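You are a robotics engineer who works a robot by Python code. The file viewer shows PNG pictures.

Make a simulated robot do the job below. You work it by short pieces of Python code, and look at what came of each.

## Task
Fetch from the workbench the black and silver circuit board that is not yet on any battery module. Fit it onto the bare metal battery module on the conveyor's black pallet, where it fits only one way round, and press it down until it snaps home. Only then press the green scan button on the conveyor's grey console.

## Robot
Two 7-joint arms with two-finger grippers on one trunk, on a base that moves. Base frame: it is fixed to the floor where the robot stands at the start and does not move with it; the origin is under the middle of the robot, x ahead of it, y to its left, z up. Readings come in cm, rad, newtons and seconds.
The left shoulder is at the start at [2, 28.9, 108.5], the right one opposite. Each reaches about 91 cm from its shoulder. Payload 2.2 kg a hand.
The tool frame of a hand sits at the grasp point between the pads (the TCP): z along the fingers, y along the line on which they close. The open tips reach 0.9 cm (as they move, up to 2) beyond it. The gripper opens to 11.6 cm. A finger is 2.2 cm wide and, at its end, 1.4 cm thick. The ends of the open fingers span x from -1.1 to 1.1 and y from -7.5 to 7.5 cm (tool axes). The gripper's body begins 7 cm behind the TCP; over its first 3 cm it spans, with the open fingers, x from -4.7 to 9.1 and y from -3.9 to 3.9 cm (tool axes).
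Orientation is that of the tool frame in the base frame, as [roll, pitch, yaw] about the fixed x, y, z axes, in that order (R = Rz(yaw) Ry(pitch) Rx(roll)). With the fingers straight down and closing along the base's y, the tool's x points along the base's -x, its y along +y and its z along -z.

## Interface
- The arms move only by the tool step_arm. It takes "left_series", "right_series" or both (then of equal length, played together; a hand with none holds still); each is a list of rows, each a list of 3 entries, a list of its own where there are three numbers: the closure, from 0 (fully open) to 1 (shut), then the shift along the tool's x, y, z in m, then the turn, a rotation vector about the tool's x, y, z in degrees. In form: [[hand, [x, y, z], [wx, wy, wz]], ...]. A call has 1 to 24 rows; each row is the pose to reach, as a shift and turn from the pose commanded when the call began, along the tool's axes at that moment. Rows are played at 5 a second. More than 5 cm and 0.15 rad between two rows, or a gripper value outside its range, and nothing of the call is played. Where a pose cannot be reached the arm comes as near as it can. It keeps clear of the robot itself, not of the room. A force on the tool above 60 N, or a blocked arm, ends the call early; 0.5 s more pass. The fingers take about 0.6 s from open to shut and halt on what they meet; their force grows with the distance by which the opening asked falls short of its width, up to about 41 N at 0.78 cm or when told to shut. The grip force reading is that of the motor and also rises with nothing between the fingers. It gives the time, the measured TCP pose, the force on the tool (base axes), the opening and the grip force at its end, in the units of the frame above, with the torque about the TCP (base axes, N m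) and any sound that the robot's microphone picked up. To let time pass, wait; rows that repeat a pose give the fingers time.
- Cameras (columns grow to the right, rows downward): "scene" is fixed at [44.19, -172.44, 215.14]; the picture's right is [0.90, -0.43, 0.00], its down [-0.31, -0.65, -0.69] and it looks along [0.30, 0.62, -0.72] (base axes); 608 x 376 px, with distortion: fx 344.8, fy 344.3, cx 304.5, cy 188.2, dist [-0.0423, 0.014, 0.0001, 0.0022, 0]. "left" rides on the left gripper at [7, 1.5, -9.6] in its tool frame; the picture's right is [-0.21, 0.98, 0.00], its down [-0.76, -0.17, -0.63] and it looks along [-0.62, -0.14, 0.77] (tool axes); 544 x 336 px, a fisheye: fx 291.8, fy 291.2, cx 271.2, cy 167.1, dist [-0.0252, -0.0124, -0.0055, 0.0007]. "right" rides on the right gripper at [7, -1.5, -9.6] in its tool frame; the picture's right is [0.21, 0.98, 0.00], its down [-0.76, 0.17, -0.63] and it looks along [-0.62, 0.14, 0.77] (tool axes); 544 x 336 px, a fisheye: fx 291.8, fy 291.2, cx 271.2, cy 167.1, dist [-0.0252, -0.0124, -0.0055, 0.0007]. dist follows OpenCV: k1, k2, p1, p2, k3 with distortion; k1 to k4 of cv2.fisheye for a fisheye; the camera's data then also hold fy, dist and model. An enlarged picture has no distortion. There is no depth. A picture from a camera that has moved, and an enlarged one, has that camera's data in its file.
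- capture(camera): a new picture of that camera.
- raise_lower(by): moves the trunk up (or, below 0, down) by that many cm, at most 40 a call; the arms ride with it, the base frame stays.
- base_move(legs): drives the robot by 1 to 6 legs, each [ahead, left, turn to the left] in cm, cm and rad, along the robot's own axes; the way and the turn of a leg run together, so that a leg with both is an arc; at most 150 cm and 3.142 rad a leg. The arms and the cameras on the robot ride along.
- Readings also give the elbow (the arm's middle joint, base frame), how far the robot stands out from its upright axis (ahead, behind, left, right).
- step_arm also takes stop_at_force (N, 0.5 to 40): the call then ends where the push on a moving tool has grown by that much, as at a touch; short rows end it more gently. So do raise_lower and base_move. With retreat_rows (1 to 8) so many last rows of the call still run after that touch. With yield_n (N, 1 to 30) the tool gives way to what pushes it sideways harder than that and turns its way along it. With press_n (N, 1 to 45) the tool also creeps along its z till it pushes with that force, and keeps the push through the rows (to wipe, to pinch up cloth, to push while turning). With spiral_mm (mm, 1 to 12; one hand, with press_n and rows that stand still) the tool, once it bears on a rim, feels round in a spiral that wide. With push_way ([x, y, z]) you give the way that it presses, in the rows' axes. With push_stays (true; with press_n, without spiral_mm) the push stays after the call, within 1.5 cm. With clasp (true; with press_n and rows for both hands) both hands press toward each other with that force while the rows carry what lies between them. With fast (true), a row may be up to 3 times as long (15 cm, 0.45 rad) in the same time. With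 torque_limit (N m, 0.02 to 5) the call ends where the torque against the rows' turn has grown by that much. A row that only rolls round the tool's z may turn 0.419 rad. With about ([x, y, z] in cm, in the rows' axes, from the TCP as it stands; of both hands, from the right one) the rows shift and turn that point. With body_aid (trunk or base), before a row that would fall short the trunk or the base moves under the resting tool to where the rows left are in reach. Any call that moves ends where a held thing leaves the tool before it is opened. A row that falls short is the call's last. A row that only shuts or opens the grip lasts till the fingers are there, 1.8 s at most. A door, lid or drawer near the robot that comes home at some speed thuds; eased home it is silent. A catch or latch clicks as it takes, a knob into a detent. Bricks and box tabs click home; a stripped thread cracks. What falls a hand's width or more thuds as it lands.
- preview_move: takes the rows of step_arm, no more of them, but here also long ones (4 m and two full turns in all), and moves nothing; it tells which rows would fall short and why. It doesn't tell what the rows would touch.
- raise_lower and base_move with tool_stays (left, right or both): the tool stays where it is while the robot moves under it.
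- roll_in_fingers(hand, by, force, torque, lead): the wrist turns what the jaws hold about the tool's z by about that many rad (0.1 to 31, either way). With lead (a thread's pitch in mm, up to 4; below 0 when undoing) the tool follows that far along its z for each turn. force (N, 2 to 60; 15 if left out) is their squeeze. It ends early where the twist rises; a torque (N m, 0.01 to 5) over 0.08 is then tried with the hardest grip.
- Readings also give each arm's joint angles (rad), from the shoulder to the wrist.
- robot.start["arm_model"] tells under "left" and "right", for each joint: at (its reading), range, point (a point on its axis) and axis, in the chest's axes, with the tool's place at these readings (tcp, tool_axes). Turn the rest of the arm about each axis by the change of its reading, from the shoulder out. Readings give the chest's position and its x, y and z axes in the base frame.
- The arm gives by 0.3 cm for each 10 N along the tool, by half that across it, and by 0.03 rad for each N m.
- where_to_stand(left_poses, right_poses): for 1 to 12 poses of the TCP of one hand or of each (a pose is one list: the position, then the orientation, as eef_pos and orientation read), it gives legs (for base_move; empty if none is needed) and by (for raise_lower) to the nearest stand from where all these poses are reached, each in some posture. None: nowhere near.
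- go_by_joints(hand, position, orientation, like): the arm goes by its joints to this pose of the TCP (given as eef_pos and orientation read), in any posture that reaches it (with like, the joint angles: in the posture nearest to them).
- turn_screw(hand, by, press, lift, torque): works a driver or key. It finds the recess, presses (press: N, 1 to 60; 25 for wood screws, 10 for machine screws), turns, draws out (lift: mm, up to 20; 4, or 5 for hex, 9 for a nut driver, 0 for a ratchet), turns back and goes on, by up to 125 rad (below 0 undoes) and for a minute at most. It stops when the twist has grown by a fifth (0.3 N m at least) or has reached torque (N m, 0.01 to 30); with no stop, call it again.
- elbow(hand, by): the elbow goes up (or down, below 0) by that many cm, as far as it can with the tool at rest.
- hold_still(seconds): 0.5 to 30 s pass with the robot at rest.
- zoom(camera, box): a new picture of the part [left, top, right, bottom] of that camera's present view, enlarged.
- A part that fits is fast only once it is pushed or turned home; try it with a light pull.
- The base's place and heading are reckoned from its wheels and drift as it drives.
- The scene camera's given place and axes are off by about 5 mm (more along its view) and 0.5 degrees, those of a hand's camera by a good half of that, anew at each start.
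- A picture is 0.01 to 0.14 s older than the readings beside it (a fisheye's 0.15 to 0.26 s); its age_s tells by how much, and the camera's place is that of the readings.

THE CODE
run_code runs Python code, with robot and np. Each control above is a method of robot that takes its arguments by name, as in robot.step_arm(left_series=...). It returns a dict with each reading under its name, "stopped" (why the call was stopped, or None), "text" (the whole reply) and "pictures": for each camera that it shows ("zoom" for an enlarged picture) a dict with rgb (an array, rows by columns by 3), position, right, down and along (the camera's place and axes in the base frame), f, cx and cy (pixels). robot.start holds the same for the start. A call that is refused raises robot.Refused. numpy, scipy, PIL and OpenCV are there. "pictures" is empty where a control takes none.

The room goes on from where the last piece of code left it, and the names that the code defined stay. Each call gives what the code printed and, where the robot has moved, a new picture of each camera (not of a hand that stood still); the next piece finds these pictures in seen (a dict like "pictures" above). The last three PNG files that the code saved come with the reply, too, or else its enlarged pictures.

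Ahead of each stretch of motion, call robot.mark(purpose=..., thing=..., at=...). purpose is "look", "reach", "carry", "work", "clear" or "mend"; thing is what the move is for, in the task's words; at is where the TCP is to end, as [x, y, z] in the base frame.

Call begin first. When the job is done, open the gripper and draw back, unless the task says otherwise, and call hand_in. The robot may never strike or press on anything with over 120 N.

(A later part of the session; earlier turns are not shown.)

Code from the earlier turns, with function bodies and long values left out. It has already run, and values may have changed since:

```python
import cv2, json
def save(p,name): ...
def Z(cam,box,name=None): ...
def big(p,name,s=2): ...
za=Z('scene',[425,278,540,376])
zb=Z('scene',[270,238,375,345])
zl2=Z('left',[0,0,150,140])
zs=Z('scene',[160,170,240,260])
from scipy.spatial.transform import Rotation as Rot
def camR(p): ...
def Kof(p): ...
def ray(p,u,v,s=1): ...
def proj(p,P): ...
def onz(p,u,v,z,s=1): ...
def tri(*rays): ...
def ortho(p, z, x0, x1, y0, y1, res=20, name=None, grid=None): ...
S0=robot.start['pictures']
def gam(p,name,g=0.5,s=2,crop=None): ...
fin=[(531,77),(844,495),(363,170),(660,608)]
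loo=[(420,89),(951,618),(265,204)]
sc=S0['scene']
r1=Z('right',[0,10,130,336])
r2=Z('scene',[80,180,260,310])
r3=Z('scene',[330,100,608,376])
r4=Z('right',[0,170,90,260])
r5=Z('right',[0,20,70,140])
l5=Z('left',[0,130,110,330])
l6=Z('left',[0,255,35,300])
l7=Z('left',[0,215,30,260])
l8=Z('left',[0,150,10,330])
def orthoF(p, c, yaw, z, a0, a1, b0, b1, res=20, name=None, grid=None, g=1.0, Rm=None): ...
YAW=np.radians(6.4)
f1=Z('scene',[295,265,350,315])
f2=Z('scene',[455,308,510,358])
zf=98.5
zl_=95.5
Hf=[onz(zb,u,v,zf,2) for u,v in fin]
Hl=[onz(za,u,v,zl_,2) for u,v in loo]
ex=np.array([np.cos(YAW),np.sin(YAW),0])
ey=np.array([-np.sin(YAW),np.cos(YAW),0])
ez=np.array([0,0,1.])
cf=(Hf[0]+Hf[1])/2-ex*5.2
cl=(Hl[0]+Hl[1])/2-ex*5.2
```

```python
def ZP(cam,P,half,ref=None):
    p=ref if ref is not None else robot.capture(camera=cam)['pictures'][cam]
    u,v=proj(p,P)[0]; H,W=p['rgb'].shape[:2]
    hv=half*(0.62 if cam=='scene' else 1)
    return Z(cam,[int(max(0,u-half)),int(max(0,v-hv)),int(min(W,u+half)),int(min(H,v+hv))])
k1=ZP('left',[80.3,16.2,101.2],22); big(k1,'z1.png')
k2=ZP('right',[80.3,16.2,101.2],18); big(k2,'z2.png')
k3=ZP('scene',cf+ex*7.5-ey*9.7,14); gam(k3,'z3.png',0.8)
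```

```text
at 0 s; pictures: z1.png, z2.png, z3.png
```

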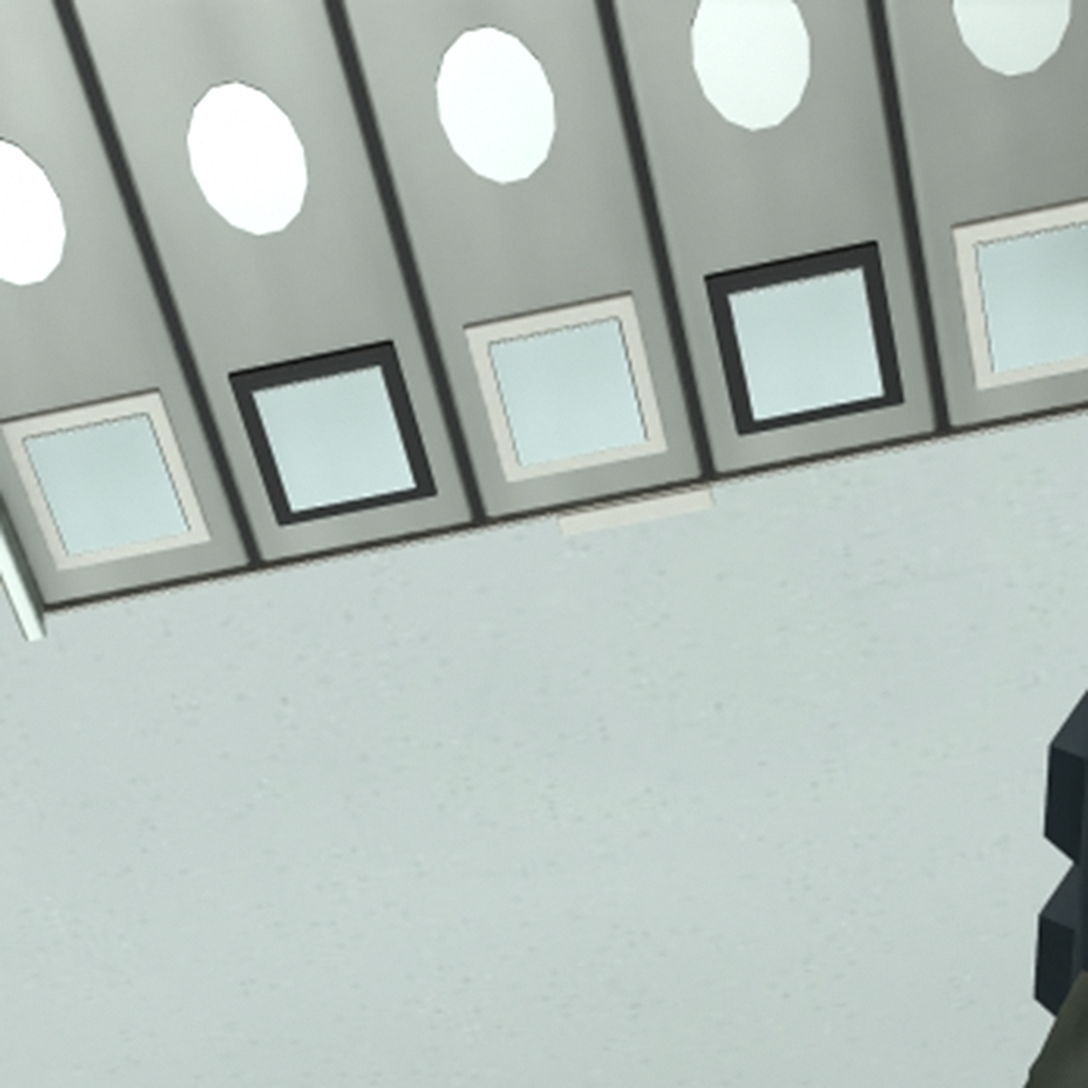

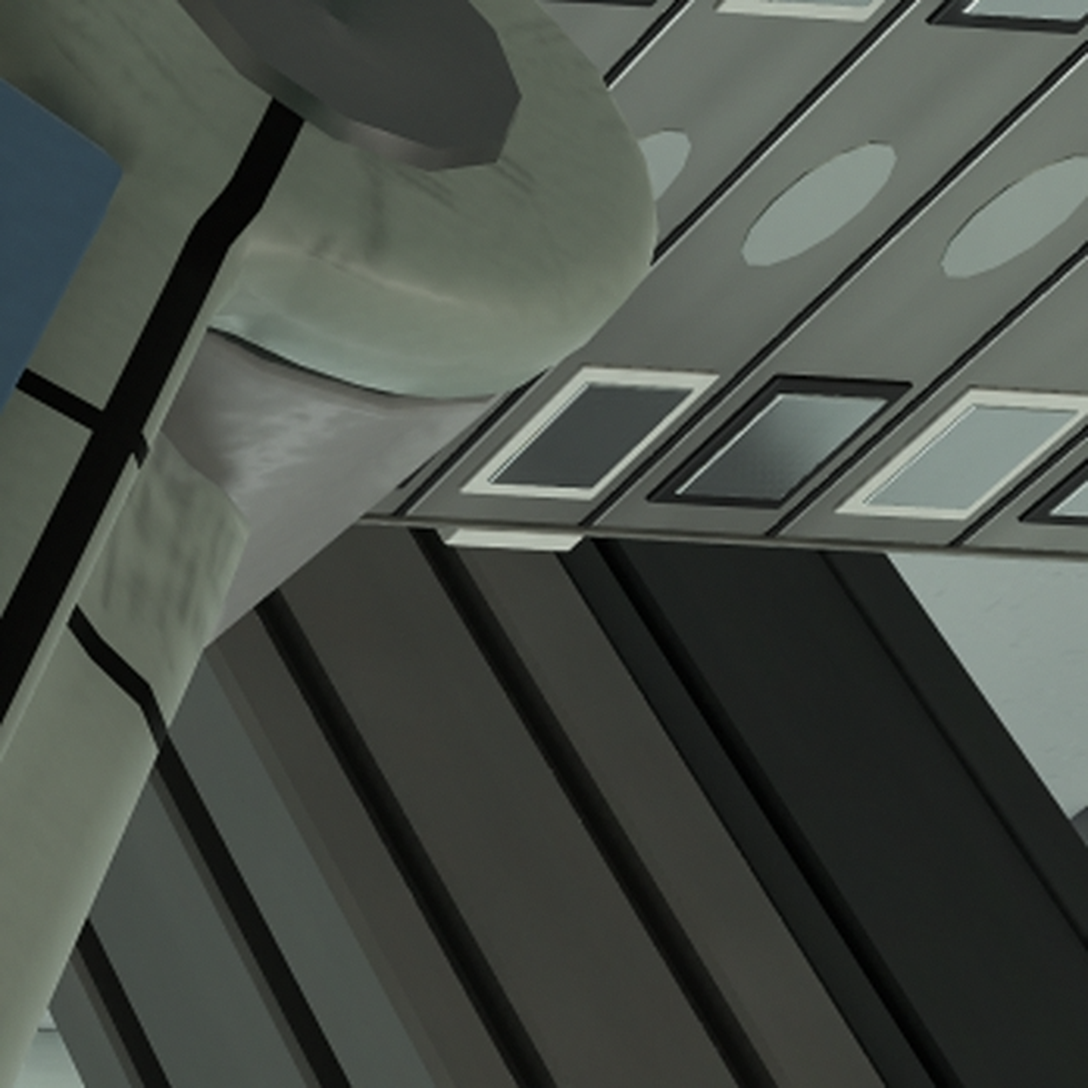

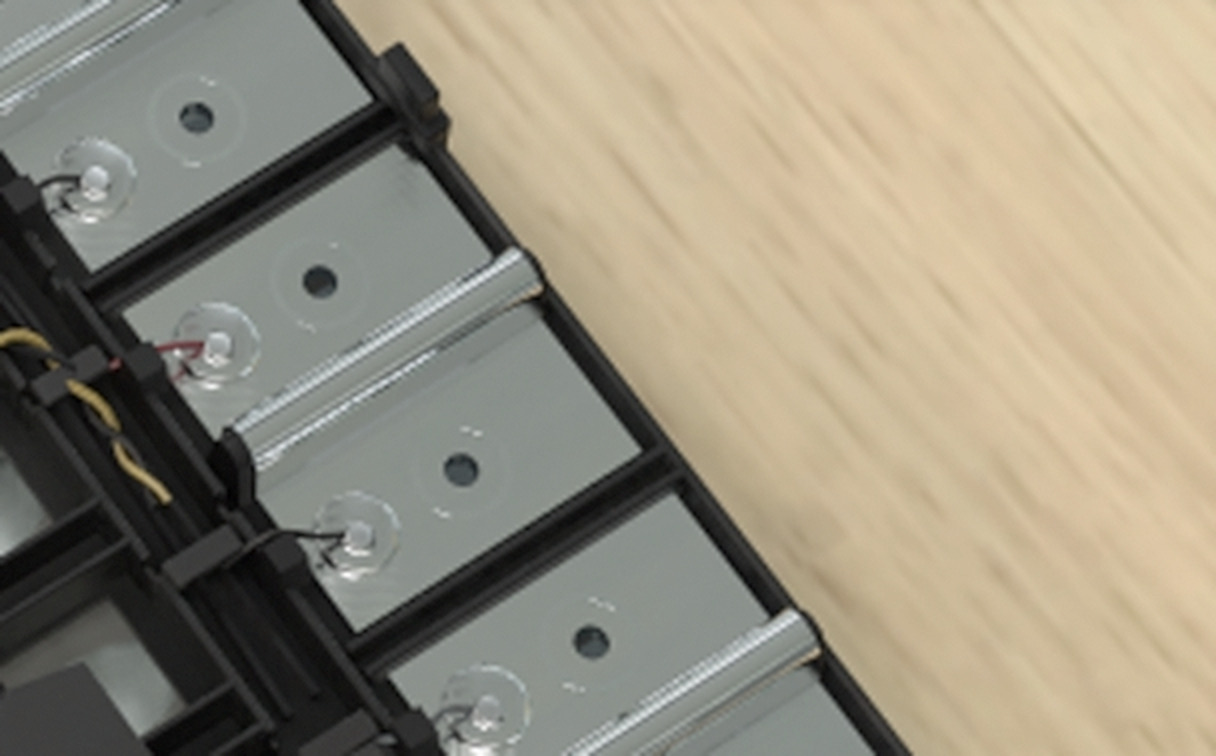

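```python
k4=ZP('left',[111.5,-147,93],9); k4r=dict(k4); gam(k4['rgb'][::-1,::-1],'z1.png',0.55)
print(proj(S0['right'],[[111.5,-147,93],[68,-109,97]]),proj(S0['left'],[[68,-109,97]]))
k5=Z('left',[0,205,8,275]); gam(k5['rgb'][::-1,::-1],'z2.png',0.55)
k6=ZP('scene',cf-ex*7.5+ey*9.7,14); gam(k6,'z3.png',0.5)
```

```text
[[-41.313 194.541]
 [-47.406 116.441]] [[-23.934 224.01 ]]
at 0 s; pictures: z1.png, z2.png, z3.png
```

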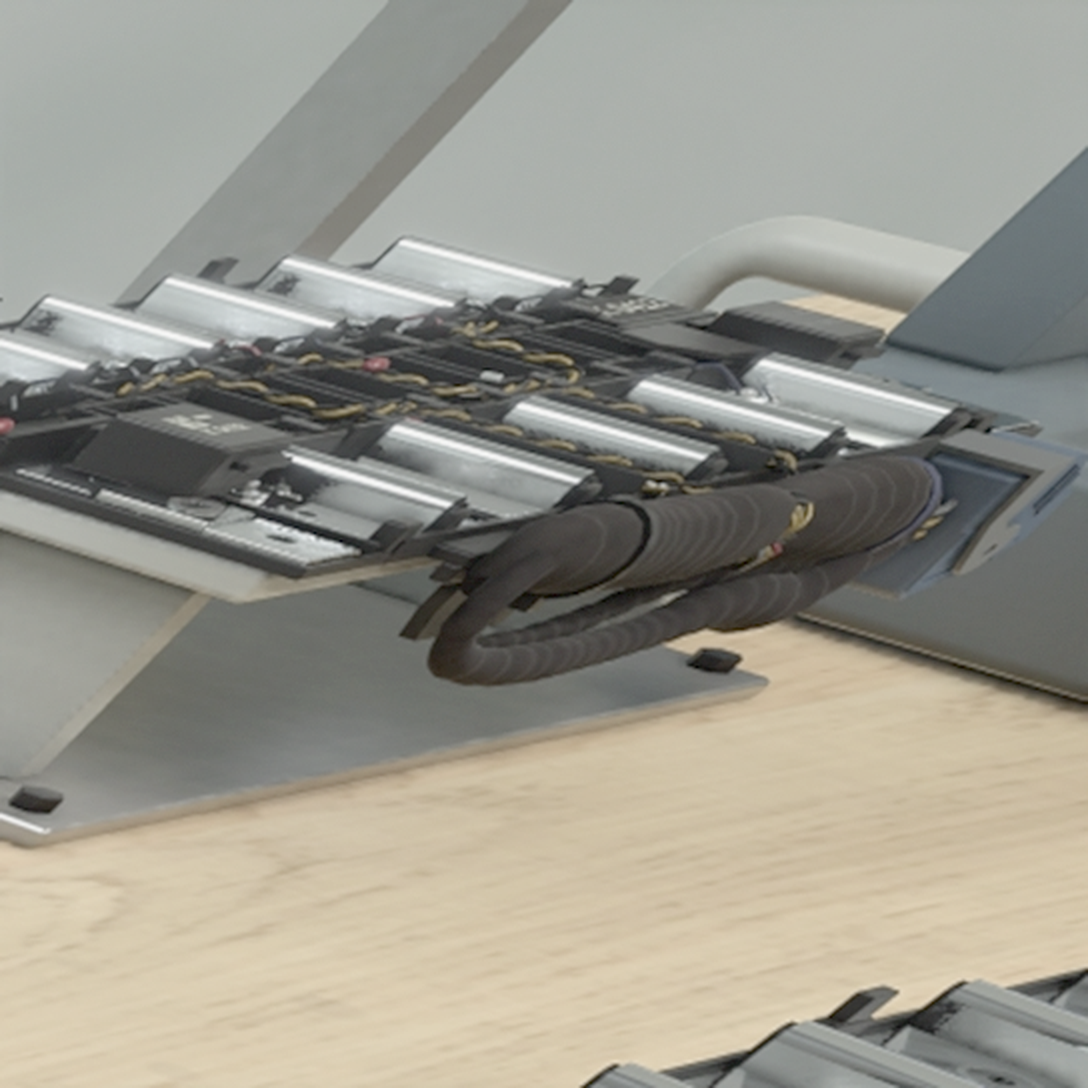

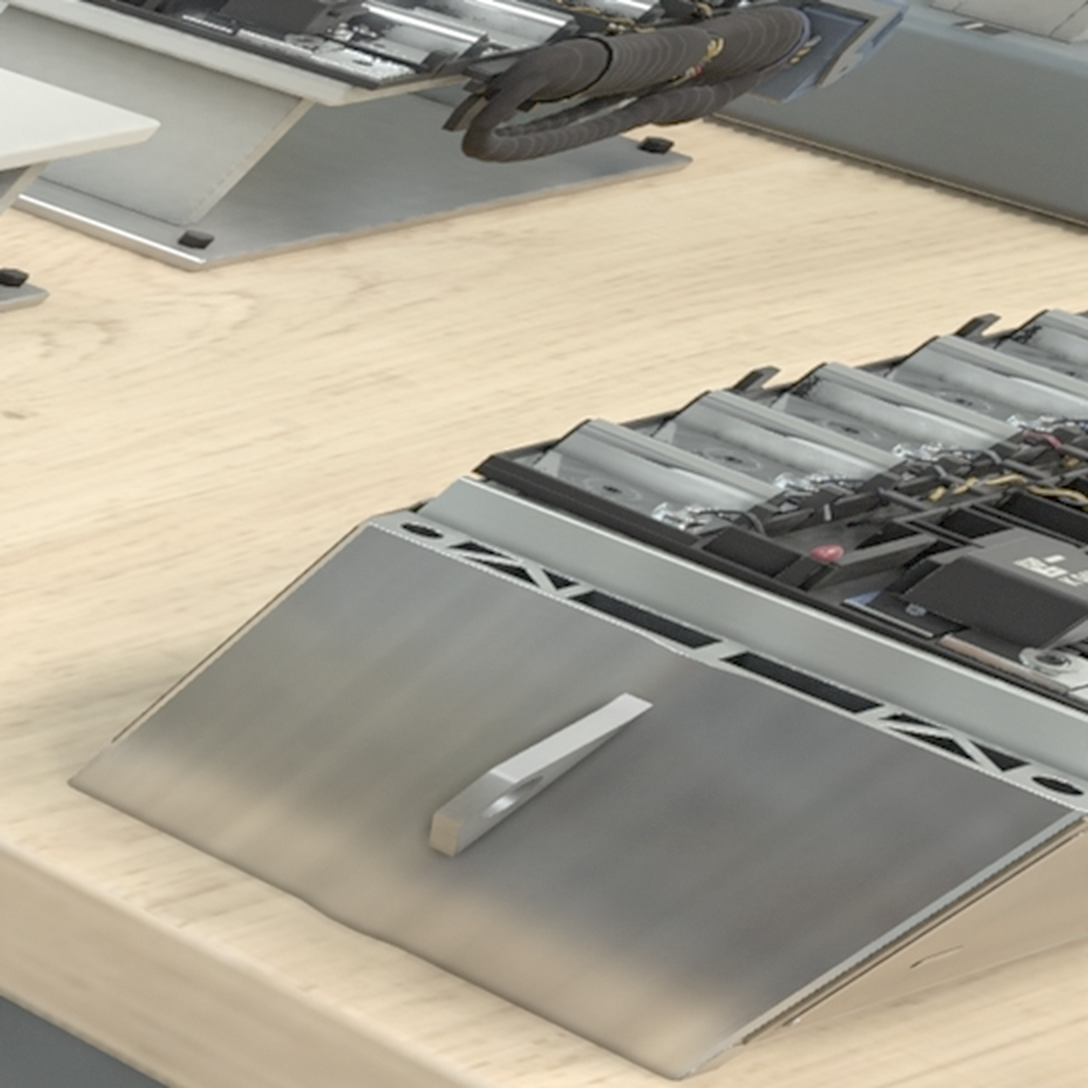

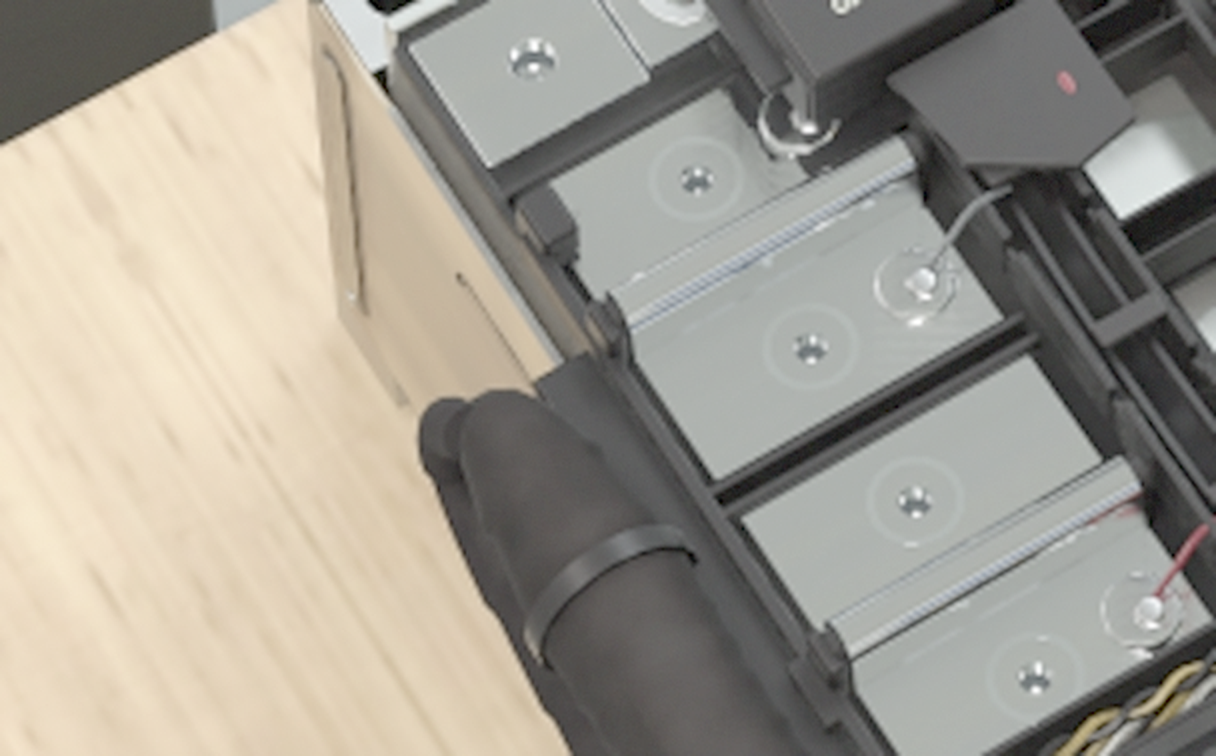

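```python
def st(P): P=np.array(P,float); return np.array([P@ex,P@ey,P[2]])
def W(a,b,z): return a*ex+b*ey+z*ez
BOARD=np.array([120.2,-156.9,93.8])
robot.mark(purpose='reach',thing='black and silver circuit board on the workbench',at=[120.2,-156.9,95.6])
R=robot.base_move(legs=[[17,-75,-0.2]])
print(R['text'])
```

```text
time_s: 4.7
left_eef_pos: [56.55, -73.09, 119.85]
left_orientation: [3.138, -0.001, 2.94]
left_wrist_force: [-0.1, -0.9, 0.2]
left_ft_torque: [0.0, 0.02, -0.01]
left_grip_width: 11.44
left_grip_force: 0.1
left_joint angles: [2.855, -0.101, 0.403, 1.405, -0.024, -1.433, 0.419]
left_elbow: [28.73, -53.53, 142.18]
right_eef_pos: [49.42, -113.58, 120.68]
right_orientation: [3.14, -0.002, 2.94]
right_wrist_force: [-0.2, -0.7, 0.5]
right_ft_torque: [0.03, -0.02, 0.03]
right_grip_width: 11.42
right_grip_force: 0.0
right_joint angles: [2.913, 0.033, -0.014, 1.48, -0.028, -1.431, -0.016]
right_elbow: [16.27, -106.03, 143.07]
trunk travel left (down, up): [-22.8, 26.2]
robot x, y, heading: [9.57, -73.65, -0.202]
stands out: [52.1, 28.2, 35.0, 38.4]
chest position: [9.63, -74.06, 108.51]
chest axes: [[0.9796, -0.2009, -0.0033], [0.2009, 0.9796, 0.0012], [0.003, -0.0019, 1.0]]
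at 5 s; pictures: scene, right, left
```

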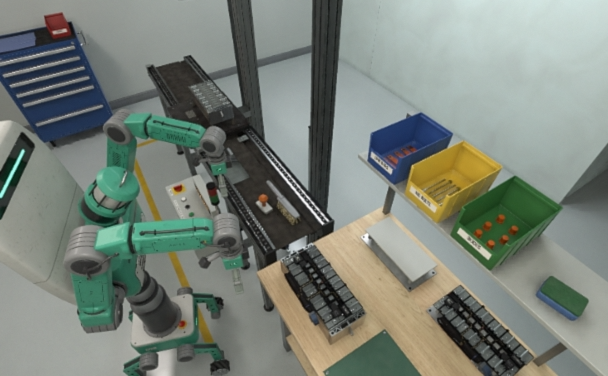

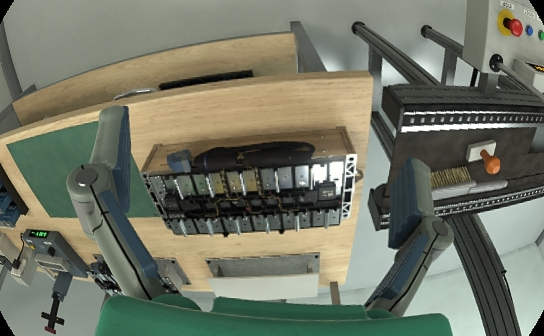

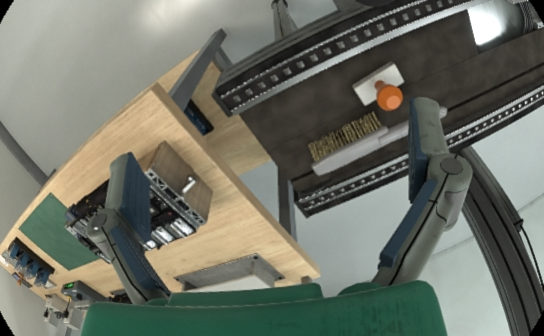

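```python
S1=dict(seen)
def pose2(x,y,h): 
    return Rot.from_euler('z',h).as_matrix(),np.array([x,y,0.])
def toRobot(r,pose):
    Rm,t=pose2(*pose); return Rm.T@(r[0]-t),Rm.T@r[1]
print(tri(toRobot(ray(sc,11,62),(0.1,-0.22,-0.002)),toRobot(ray(S1['scene'],24,150),(9.57,-73.65,-0.202))))
w1=Z('scene',[0,100,200,376]); big(w1,'z1.png')
w2=Z('right',[0,0,200,336]); big(w2,'z2.png')
w3=Z('right',[130,110,370,250]); gam(w3,'z3.png',0.6)
```

```text
(array([-11.227,   8.638, 148.369]), [0.11, 0.11])
at 5 s; pictures: z1.png, z2.png, z3.png
```

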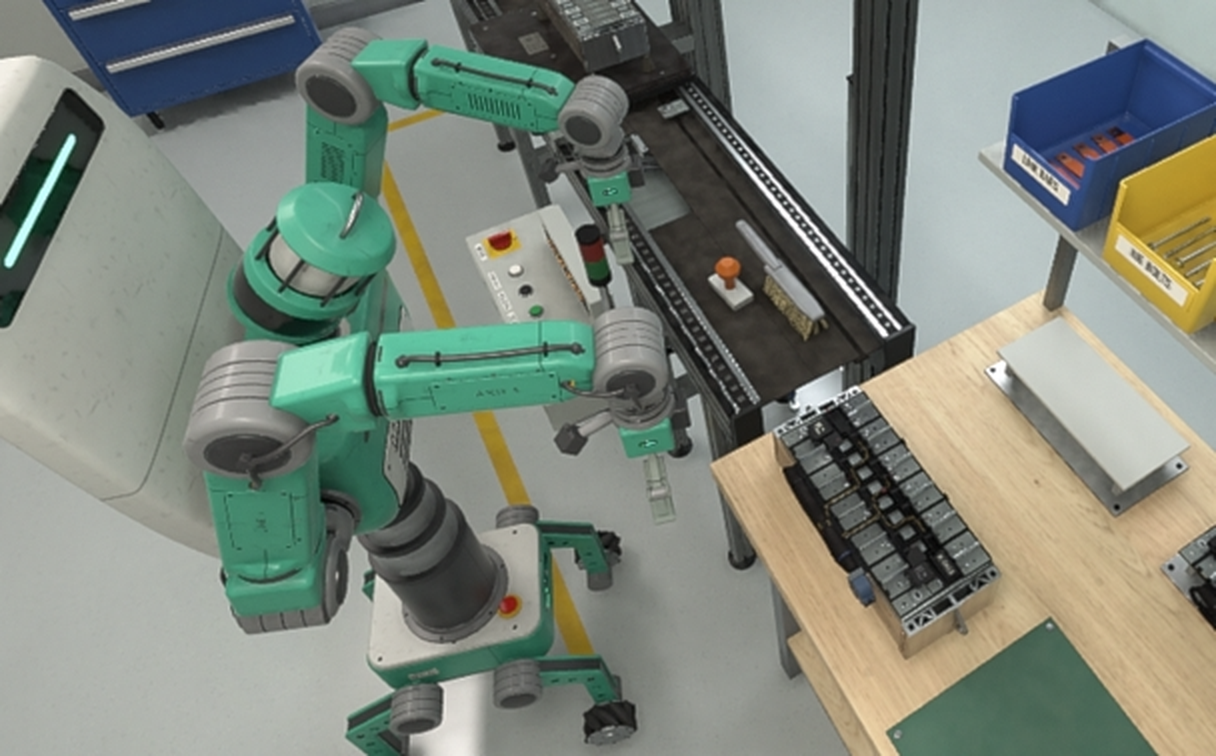

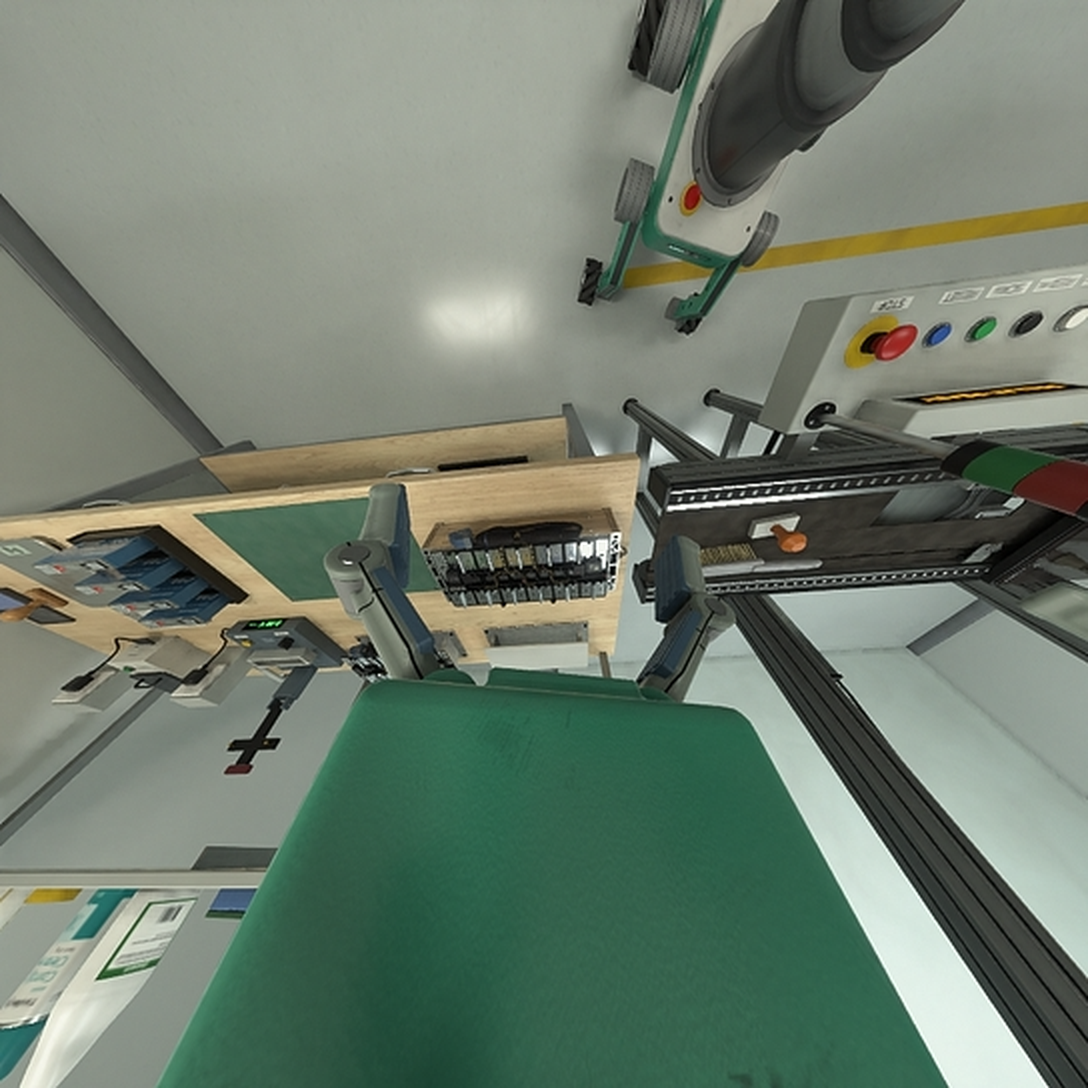

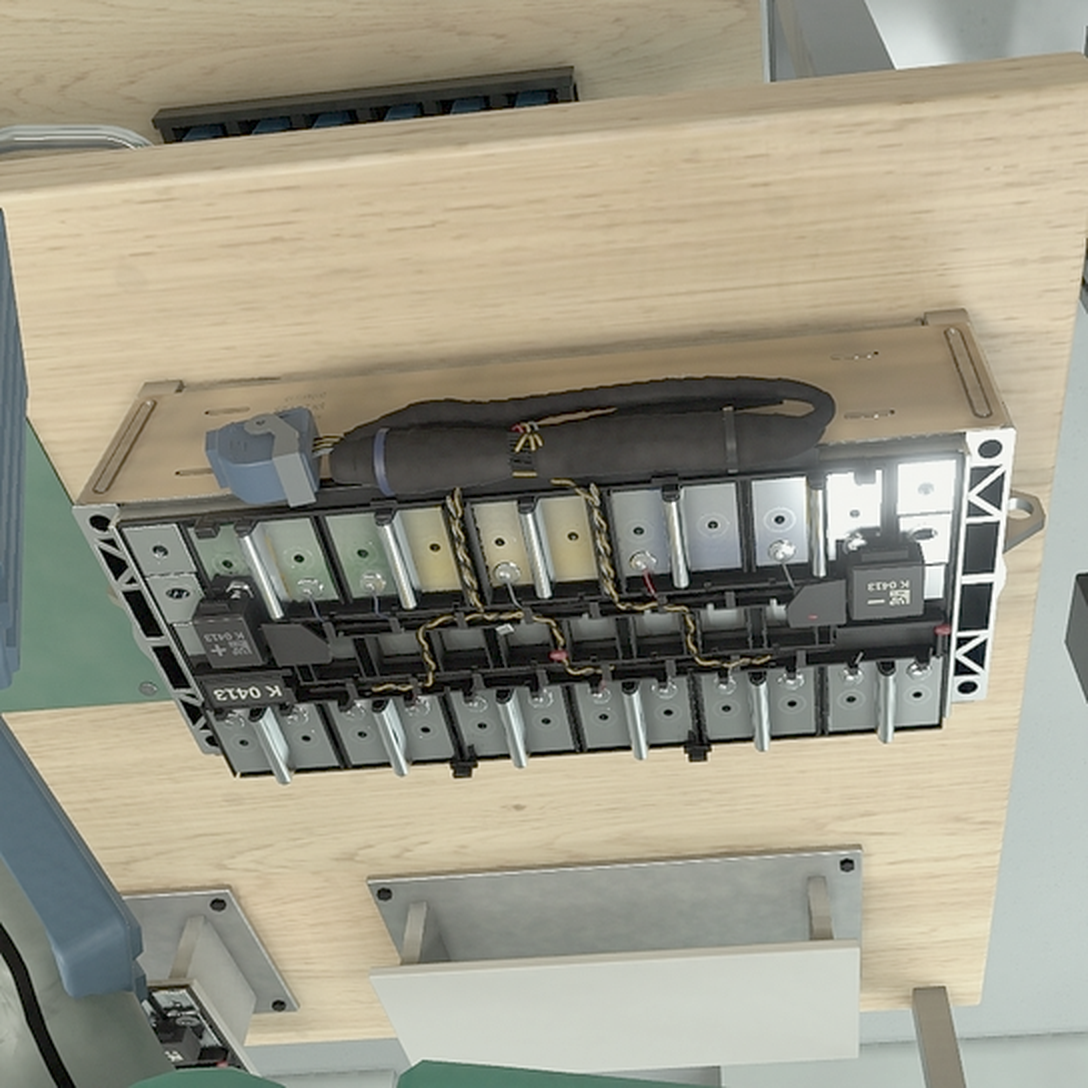

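```python
w4=Z('right',[205,140,295,235]); gam(w4,'z1.png',0.55)
w5=Z('right',[270,135,360,235]); gam(w5,'z2.png',0.55)
w6=Z('right',[135,140,225,240]); gam(w6,'z3.png',0.55)
print('mat corner',st(onz(w2,195,513,86,2)),st(onz(w2,287,599,86,2)),'tray',st(onz(w2,160,527,86,2)),st(onz(w2,247,598,86,2)))
print('device',st(onz(w2,303,617,86,2)),st(onz(w2,345,655,86,2)))
print('bench edge',st(onz(w2,636,458,86,2)),st(onz(w2,100,512,86,2)))
print('leg foot',st(onz(w2,566,405,0,2)),st(onz(w2,250,442,0,2)), 'low shelf',st(tri(ray(w2,565,417,2),ray(r3,322,643,2))[0]))
print('wall',st(onz(w2,222,445,0,2)),st(onz(w2,0,195,0,2)))
print('bolts',tri(ray(w3,847,864,2),ray(r3,531,373,2)),tri(ray(w3,218,904,2),ray(r3,708,570,2)))
print('holes',tri(ray(w3,989,448,2),ray(zb,332,152,2)),tri(ray(w3,99,522,2),ray(zb,678,669,2)),tri(ray(w3,967,687,2),ray(zb,529,49,2)))
print('bus holes',tri(ray(w3,917,694,2),ray(zb,531,77,2)),tri(ray(w3,244,743,2),ray(zb,844,495,2)),tri(ray(w3,159,551,2),ray(zb,660,608,2)))
```

```text
mat corner [  49.938 -191.163   86.   ] [  77.299 -192.586   86.   ] tray [  52.383 -201.873   86.   ] [  75.841 -203.019   86.   ]
device [  85.42  -193.957   86.   ] [ 107.615 -194.823   86.   ]
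bench edge [  47.181 -103.264   86.   ] [  47.842 -210.072   86.   ]
leg foot [  54.005 -109.996    0.   ] [  55.144 -267.134    0.   ] low shelf [  52.853 -112.162   25.861]
wall [  55.13  -282.274    0.   ] [ -21.493 -283.013    0.   ]
bolts (array([ 108.078, -100.89 ,   86.873]), [0.38, 0.38]) (array([ 112.566, -141.346,   87.151]), [0.42, 0.42])
holes (array([  68.378, -101.29 ,   95.706]), [0.14, 0.14]) (array([  72.756, -135.174,   94.934]), [0.4, 0.4]) (array([ 81.81 , -99.589,  95.354]), [0.14, 0.14])
bus holes (array([  80.62 , -102.234,   96.786]), [0.16, 0.16]) (array([  84.27 , -131.494,   96.48 ]), [0.43, 0.43]) (array([  73.083, -132.532,   96.201]), [0.42, 0.42])
at 5 s; pictures: z1.png, z2.png, z3.png
```

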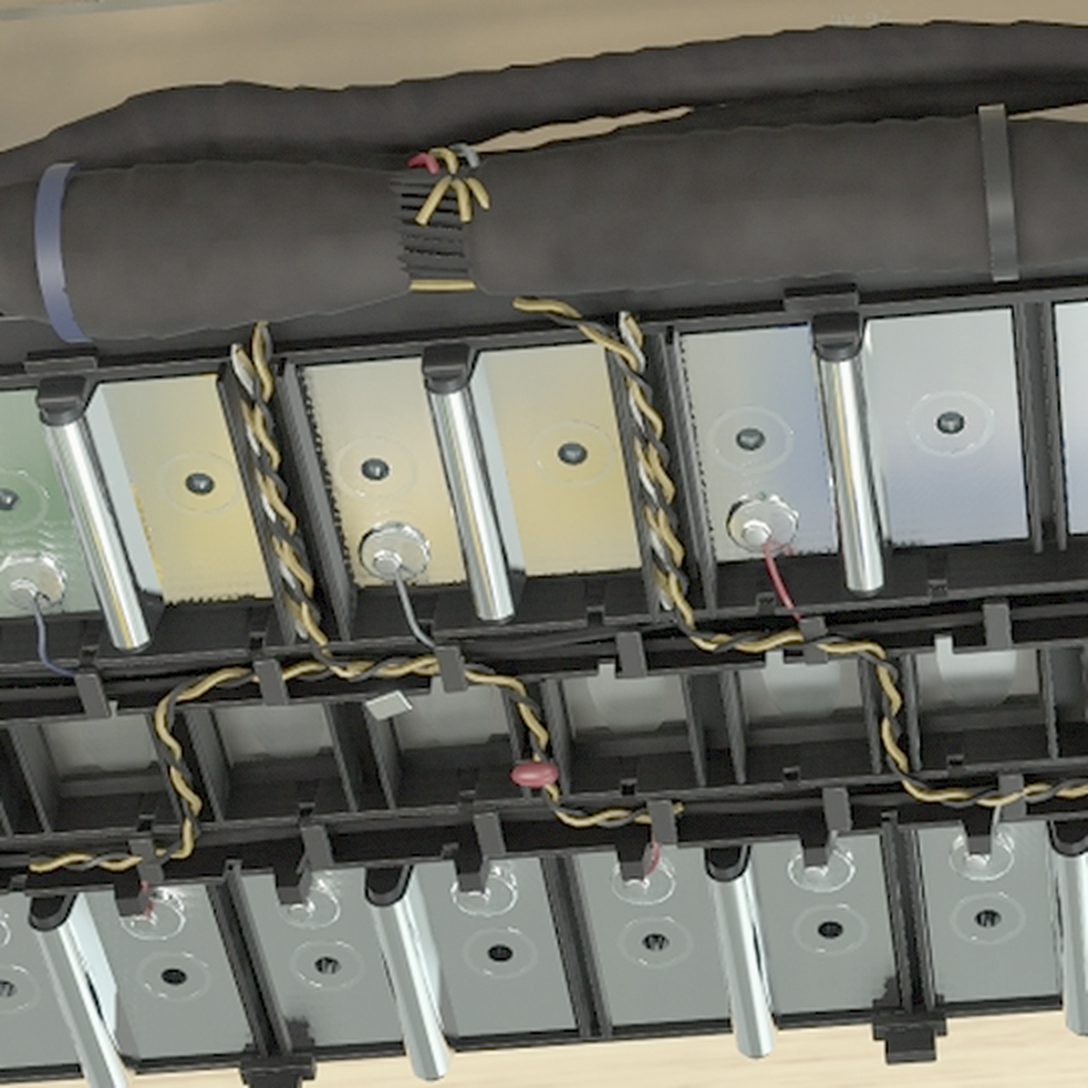

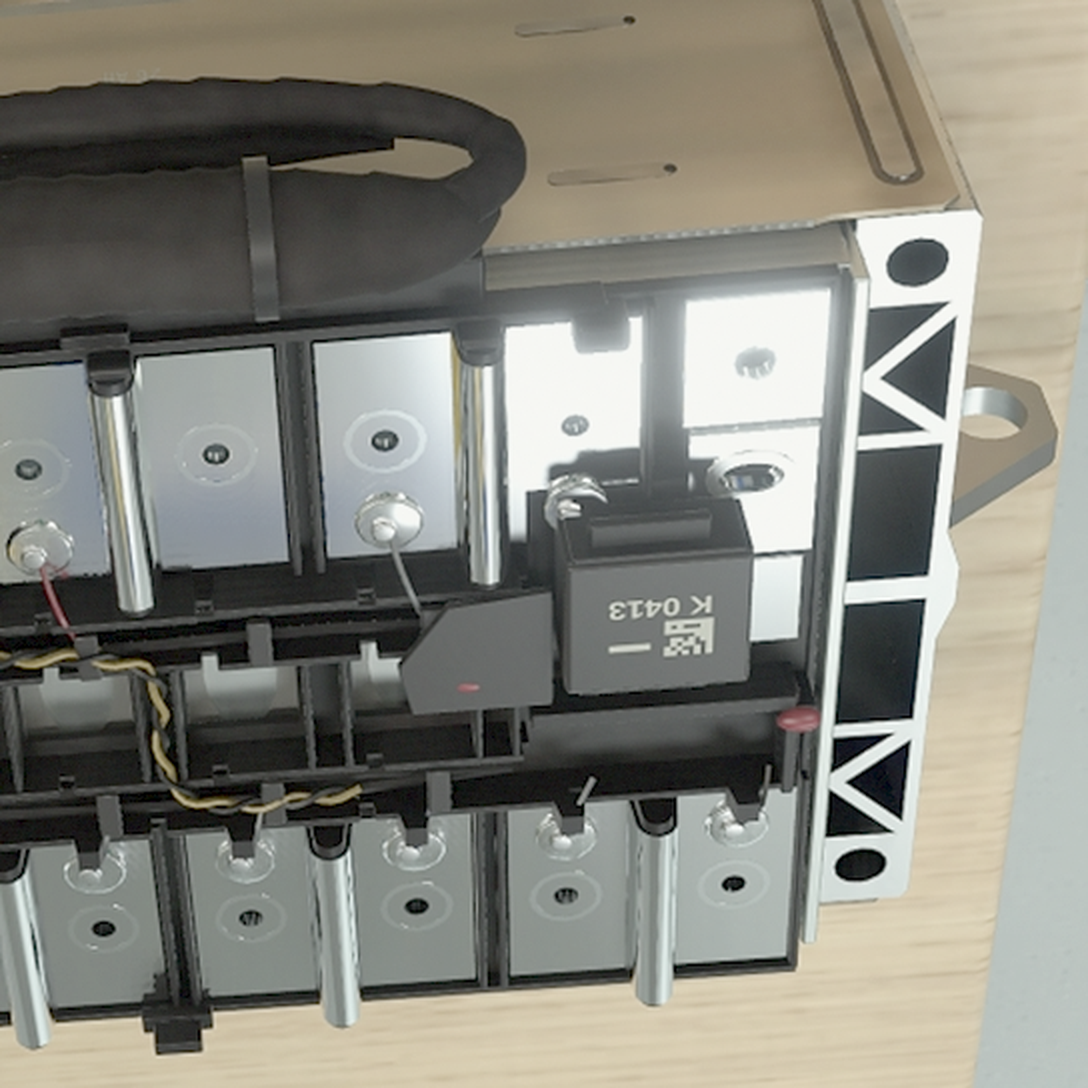

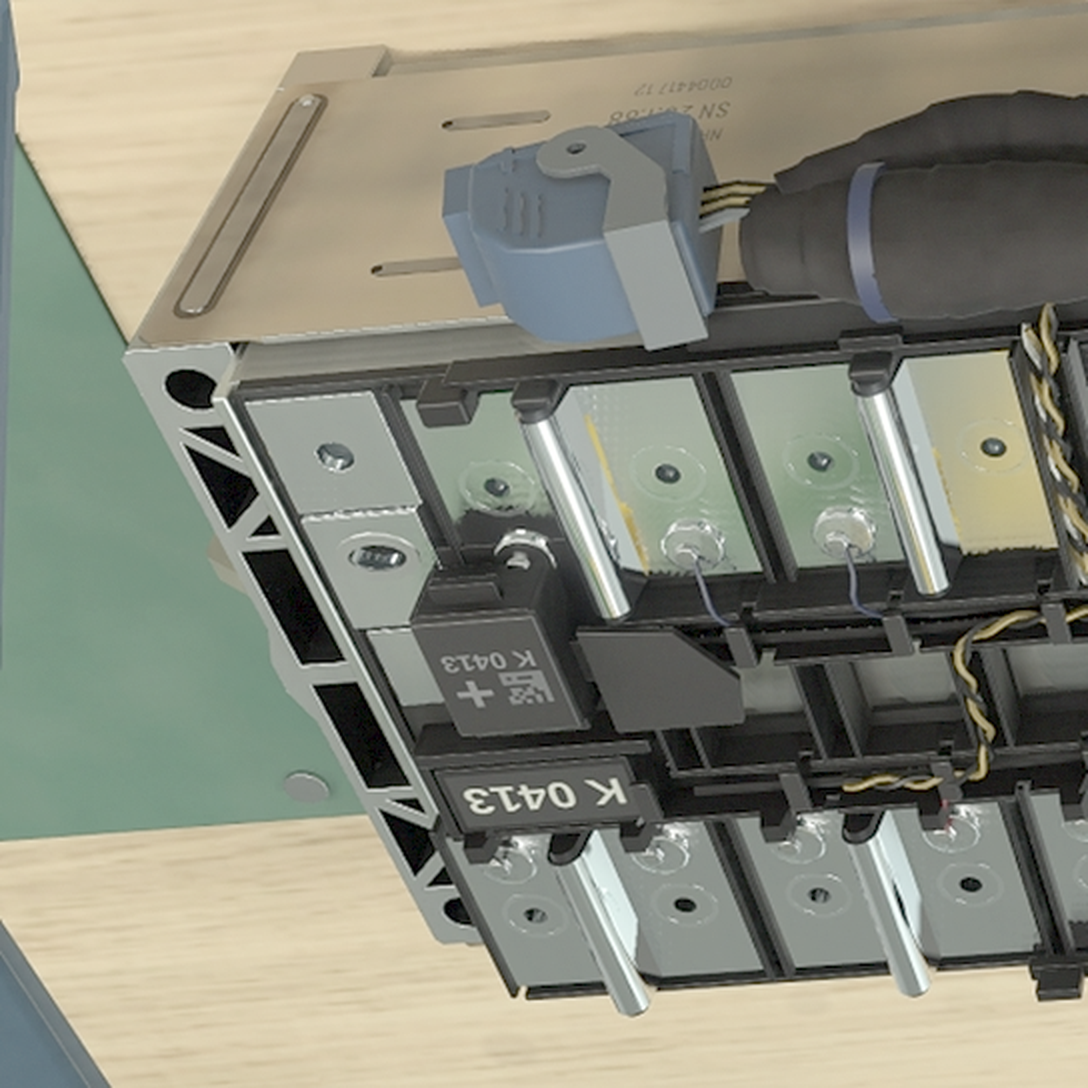

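```python
def leg(p0,p1):
    th=p1[2]-p0[2]; d=np.array(p1[:2])-np.array(p0[:2]); a=-(p0[2]+th/2)
    v=np.array([[np.cos(a),-np.sin(a)],[np.sin(a),np.cos(a)]])@d
    if abs(th)>1e-6: v=v*(th/2)/np.sin(th/2)
    return [float(v[0]),float(v[1]),float(th)]
def simleg(p0,l,n=12):
    p=np.array(p0,float); out=[p.copy()]
    for i in range(n*10):
        h=p[2]+l[2]/n/20
        p+=np.array([np.cos(h)*l[0]-np.sin(h)*l[1],np.sin(h)*l[0]+np.cos(h)*l[1],l[2]])/n/10
        if i%10==9: out.append(p.copy())
    return out
p0=R['robot x, y, heading']; g=W(15.5,-167,0); p1=[g[0],g[1],YAW-np.radians(60)]
L=leg(p0,p1); print(L)
for p in simleg(p0,L,6):
    Rm,t=pose2(*p); print([st(Rm@np.array(q)+t)[:2].round(0) for q in ([0,0,0],[27.5,22.5,0],[27.5,-22.5,0],[46,10,0],[47,-31,0])])
R=robot.base_move(legs=[L]); print(R['text'])
```

```text
[70.96525366851499, -64.59251226686646, -0.7334964790689604]
[array([  1., -74.]), array([ 34., -61.]), array([  21., -104.]), array([ 48., -79.]), array([  36., -118.])]
[array([  8., -89.]), array([ 43., -80.]), array([  24., -121.]), array([ 54., -99.]), array([  38., -137.])]
[array([  14., -104.]), array([ 49., -99.]), array([  25., -137.]), array([  58., -120.]), array([  37., -155.])]
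[array([  17., -119.]), array([  53., -119.]), array([  24., -154.]), array([  59., -140.]), array([  34., -173.])]
[array([  18., -135.]), array([  54., -139.]), array([  21., -171.]), array([  58., -161.]), array([  29., -191.])]
[array([  18., -151.]), array([  52., -160.]), array([  17., -187.]), array([  54., -182.]), array([  21., -207.])]
[array([  16., -167.]), array([  49., -180.]), array([  10., -202.]), array([  47., -202.]), array([  12., -223.])]
time_s: 10.2
left_eef_pos: [68.45, -195.42, 119.79]
left_orientation: [3.142, -0.003, 2.208]
left_wrist_force: [-0.2, -0.4, -0.1]
left_ft_torque: [0.02, -0.01, 0.0]
left_grip_width: 11.44
left_grip_force: 0.1
left_joint angles: [2.855, -0.101, 0.405, 1.407, -0.024, -1.433, 0.419]
left_elbow: [60.63, -162.15, 142.21]
right_eef_pos: [36.11, -220.97, 120.61]
right_orientation: [3.14, -0.002, 2.21]
right_wrist_force: [0.3, 0.0, 0.5]
right_ft_torque: [0.02, 0.01, 0.01]
right_grip_width: 11.42
right_grip_force: 0.1
right_joint angles: [2.915, 0.033, -0.014, 1.482, -0.028, -1.431, -0.016]
right_elbow: [16.54, -193.12, 143.24]
trunk travel left (down, up): [-22.8, 26.2]
robot x, y, heading: [32.6, -164.33, -0.939]
stands out: [52.1, 31.3, 35.0, 38.4]
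chest position: [32.87, -164.8, 108.35]
chest axes: [[0.5958, -0.8031, -0.0032], [0.8031, 0.5958, 0.0011], [0.001, -0.0032, 1.0]]
cut short: leg 1
at 10 s; pictures: scene, right, left
```

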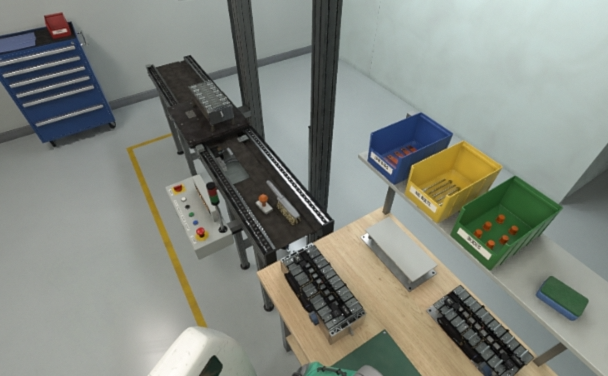

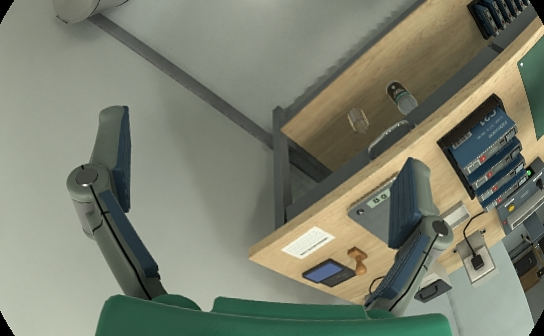

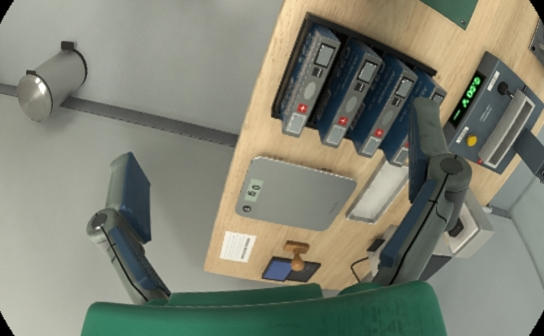

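```python
print(R['stopped'],[k for k in R.keys()]); print(R.get('cut short'))
S2=dict(seen)
u1=Z('left',[200,0,544,120]); big(u1,'z1.png')
u2=Z('left',[420,0,544,220]); big(u2,'z2.png')
u3=Z('right',[330,0,544,100]); big(u3,'z3.png')
```

```text
None ['stopped', 'text', 'time_s', 'left_eef_pos', 'left_orientation', 'left_wrist_force', 'left_ft_torque', 'left_grip_width', 'left_grip_force', 'left_joint angles', 'left_elbow', 'right_eef_pos', 'right_orientation', 'right_wrist_force', 'right_ft_torque', 'right_grip_width', 'right_grip_force', 'right_joint angles', 'right_elbow', 'trunk travel left (down, up)', 'robot x, y, heading', 'stands out', 'chest position', 'chest axes', 'cut short', 'pictures']
leg 1
at 10 s; pictures: z1.png, z2.png, z3.png
```

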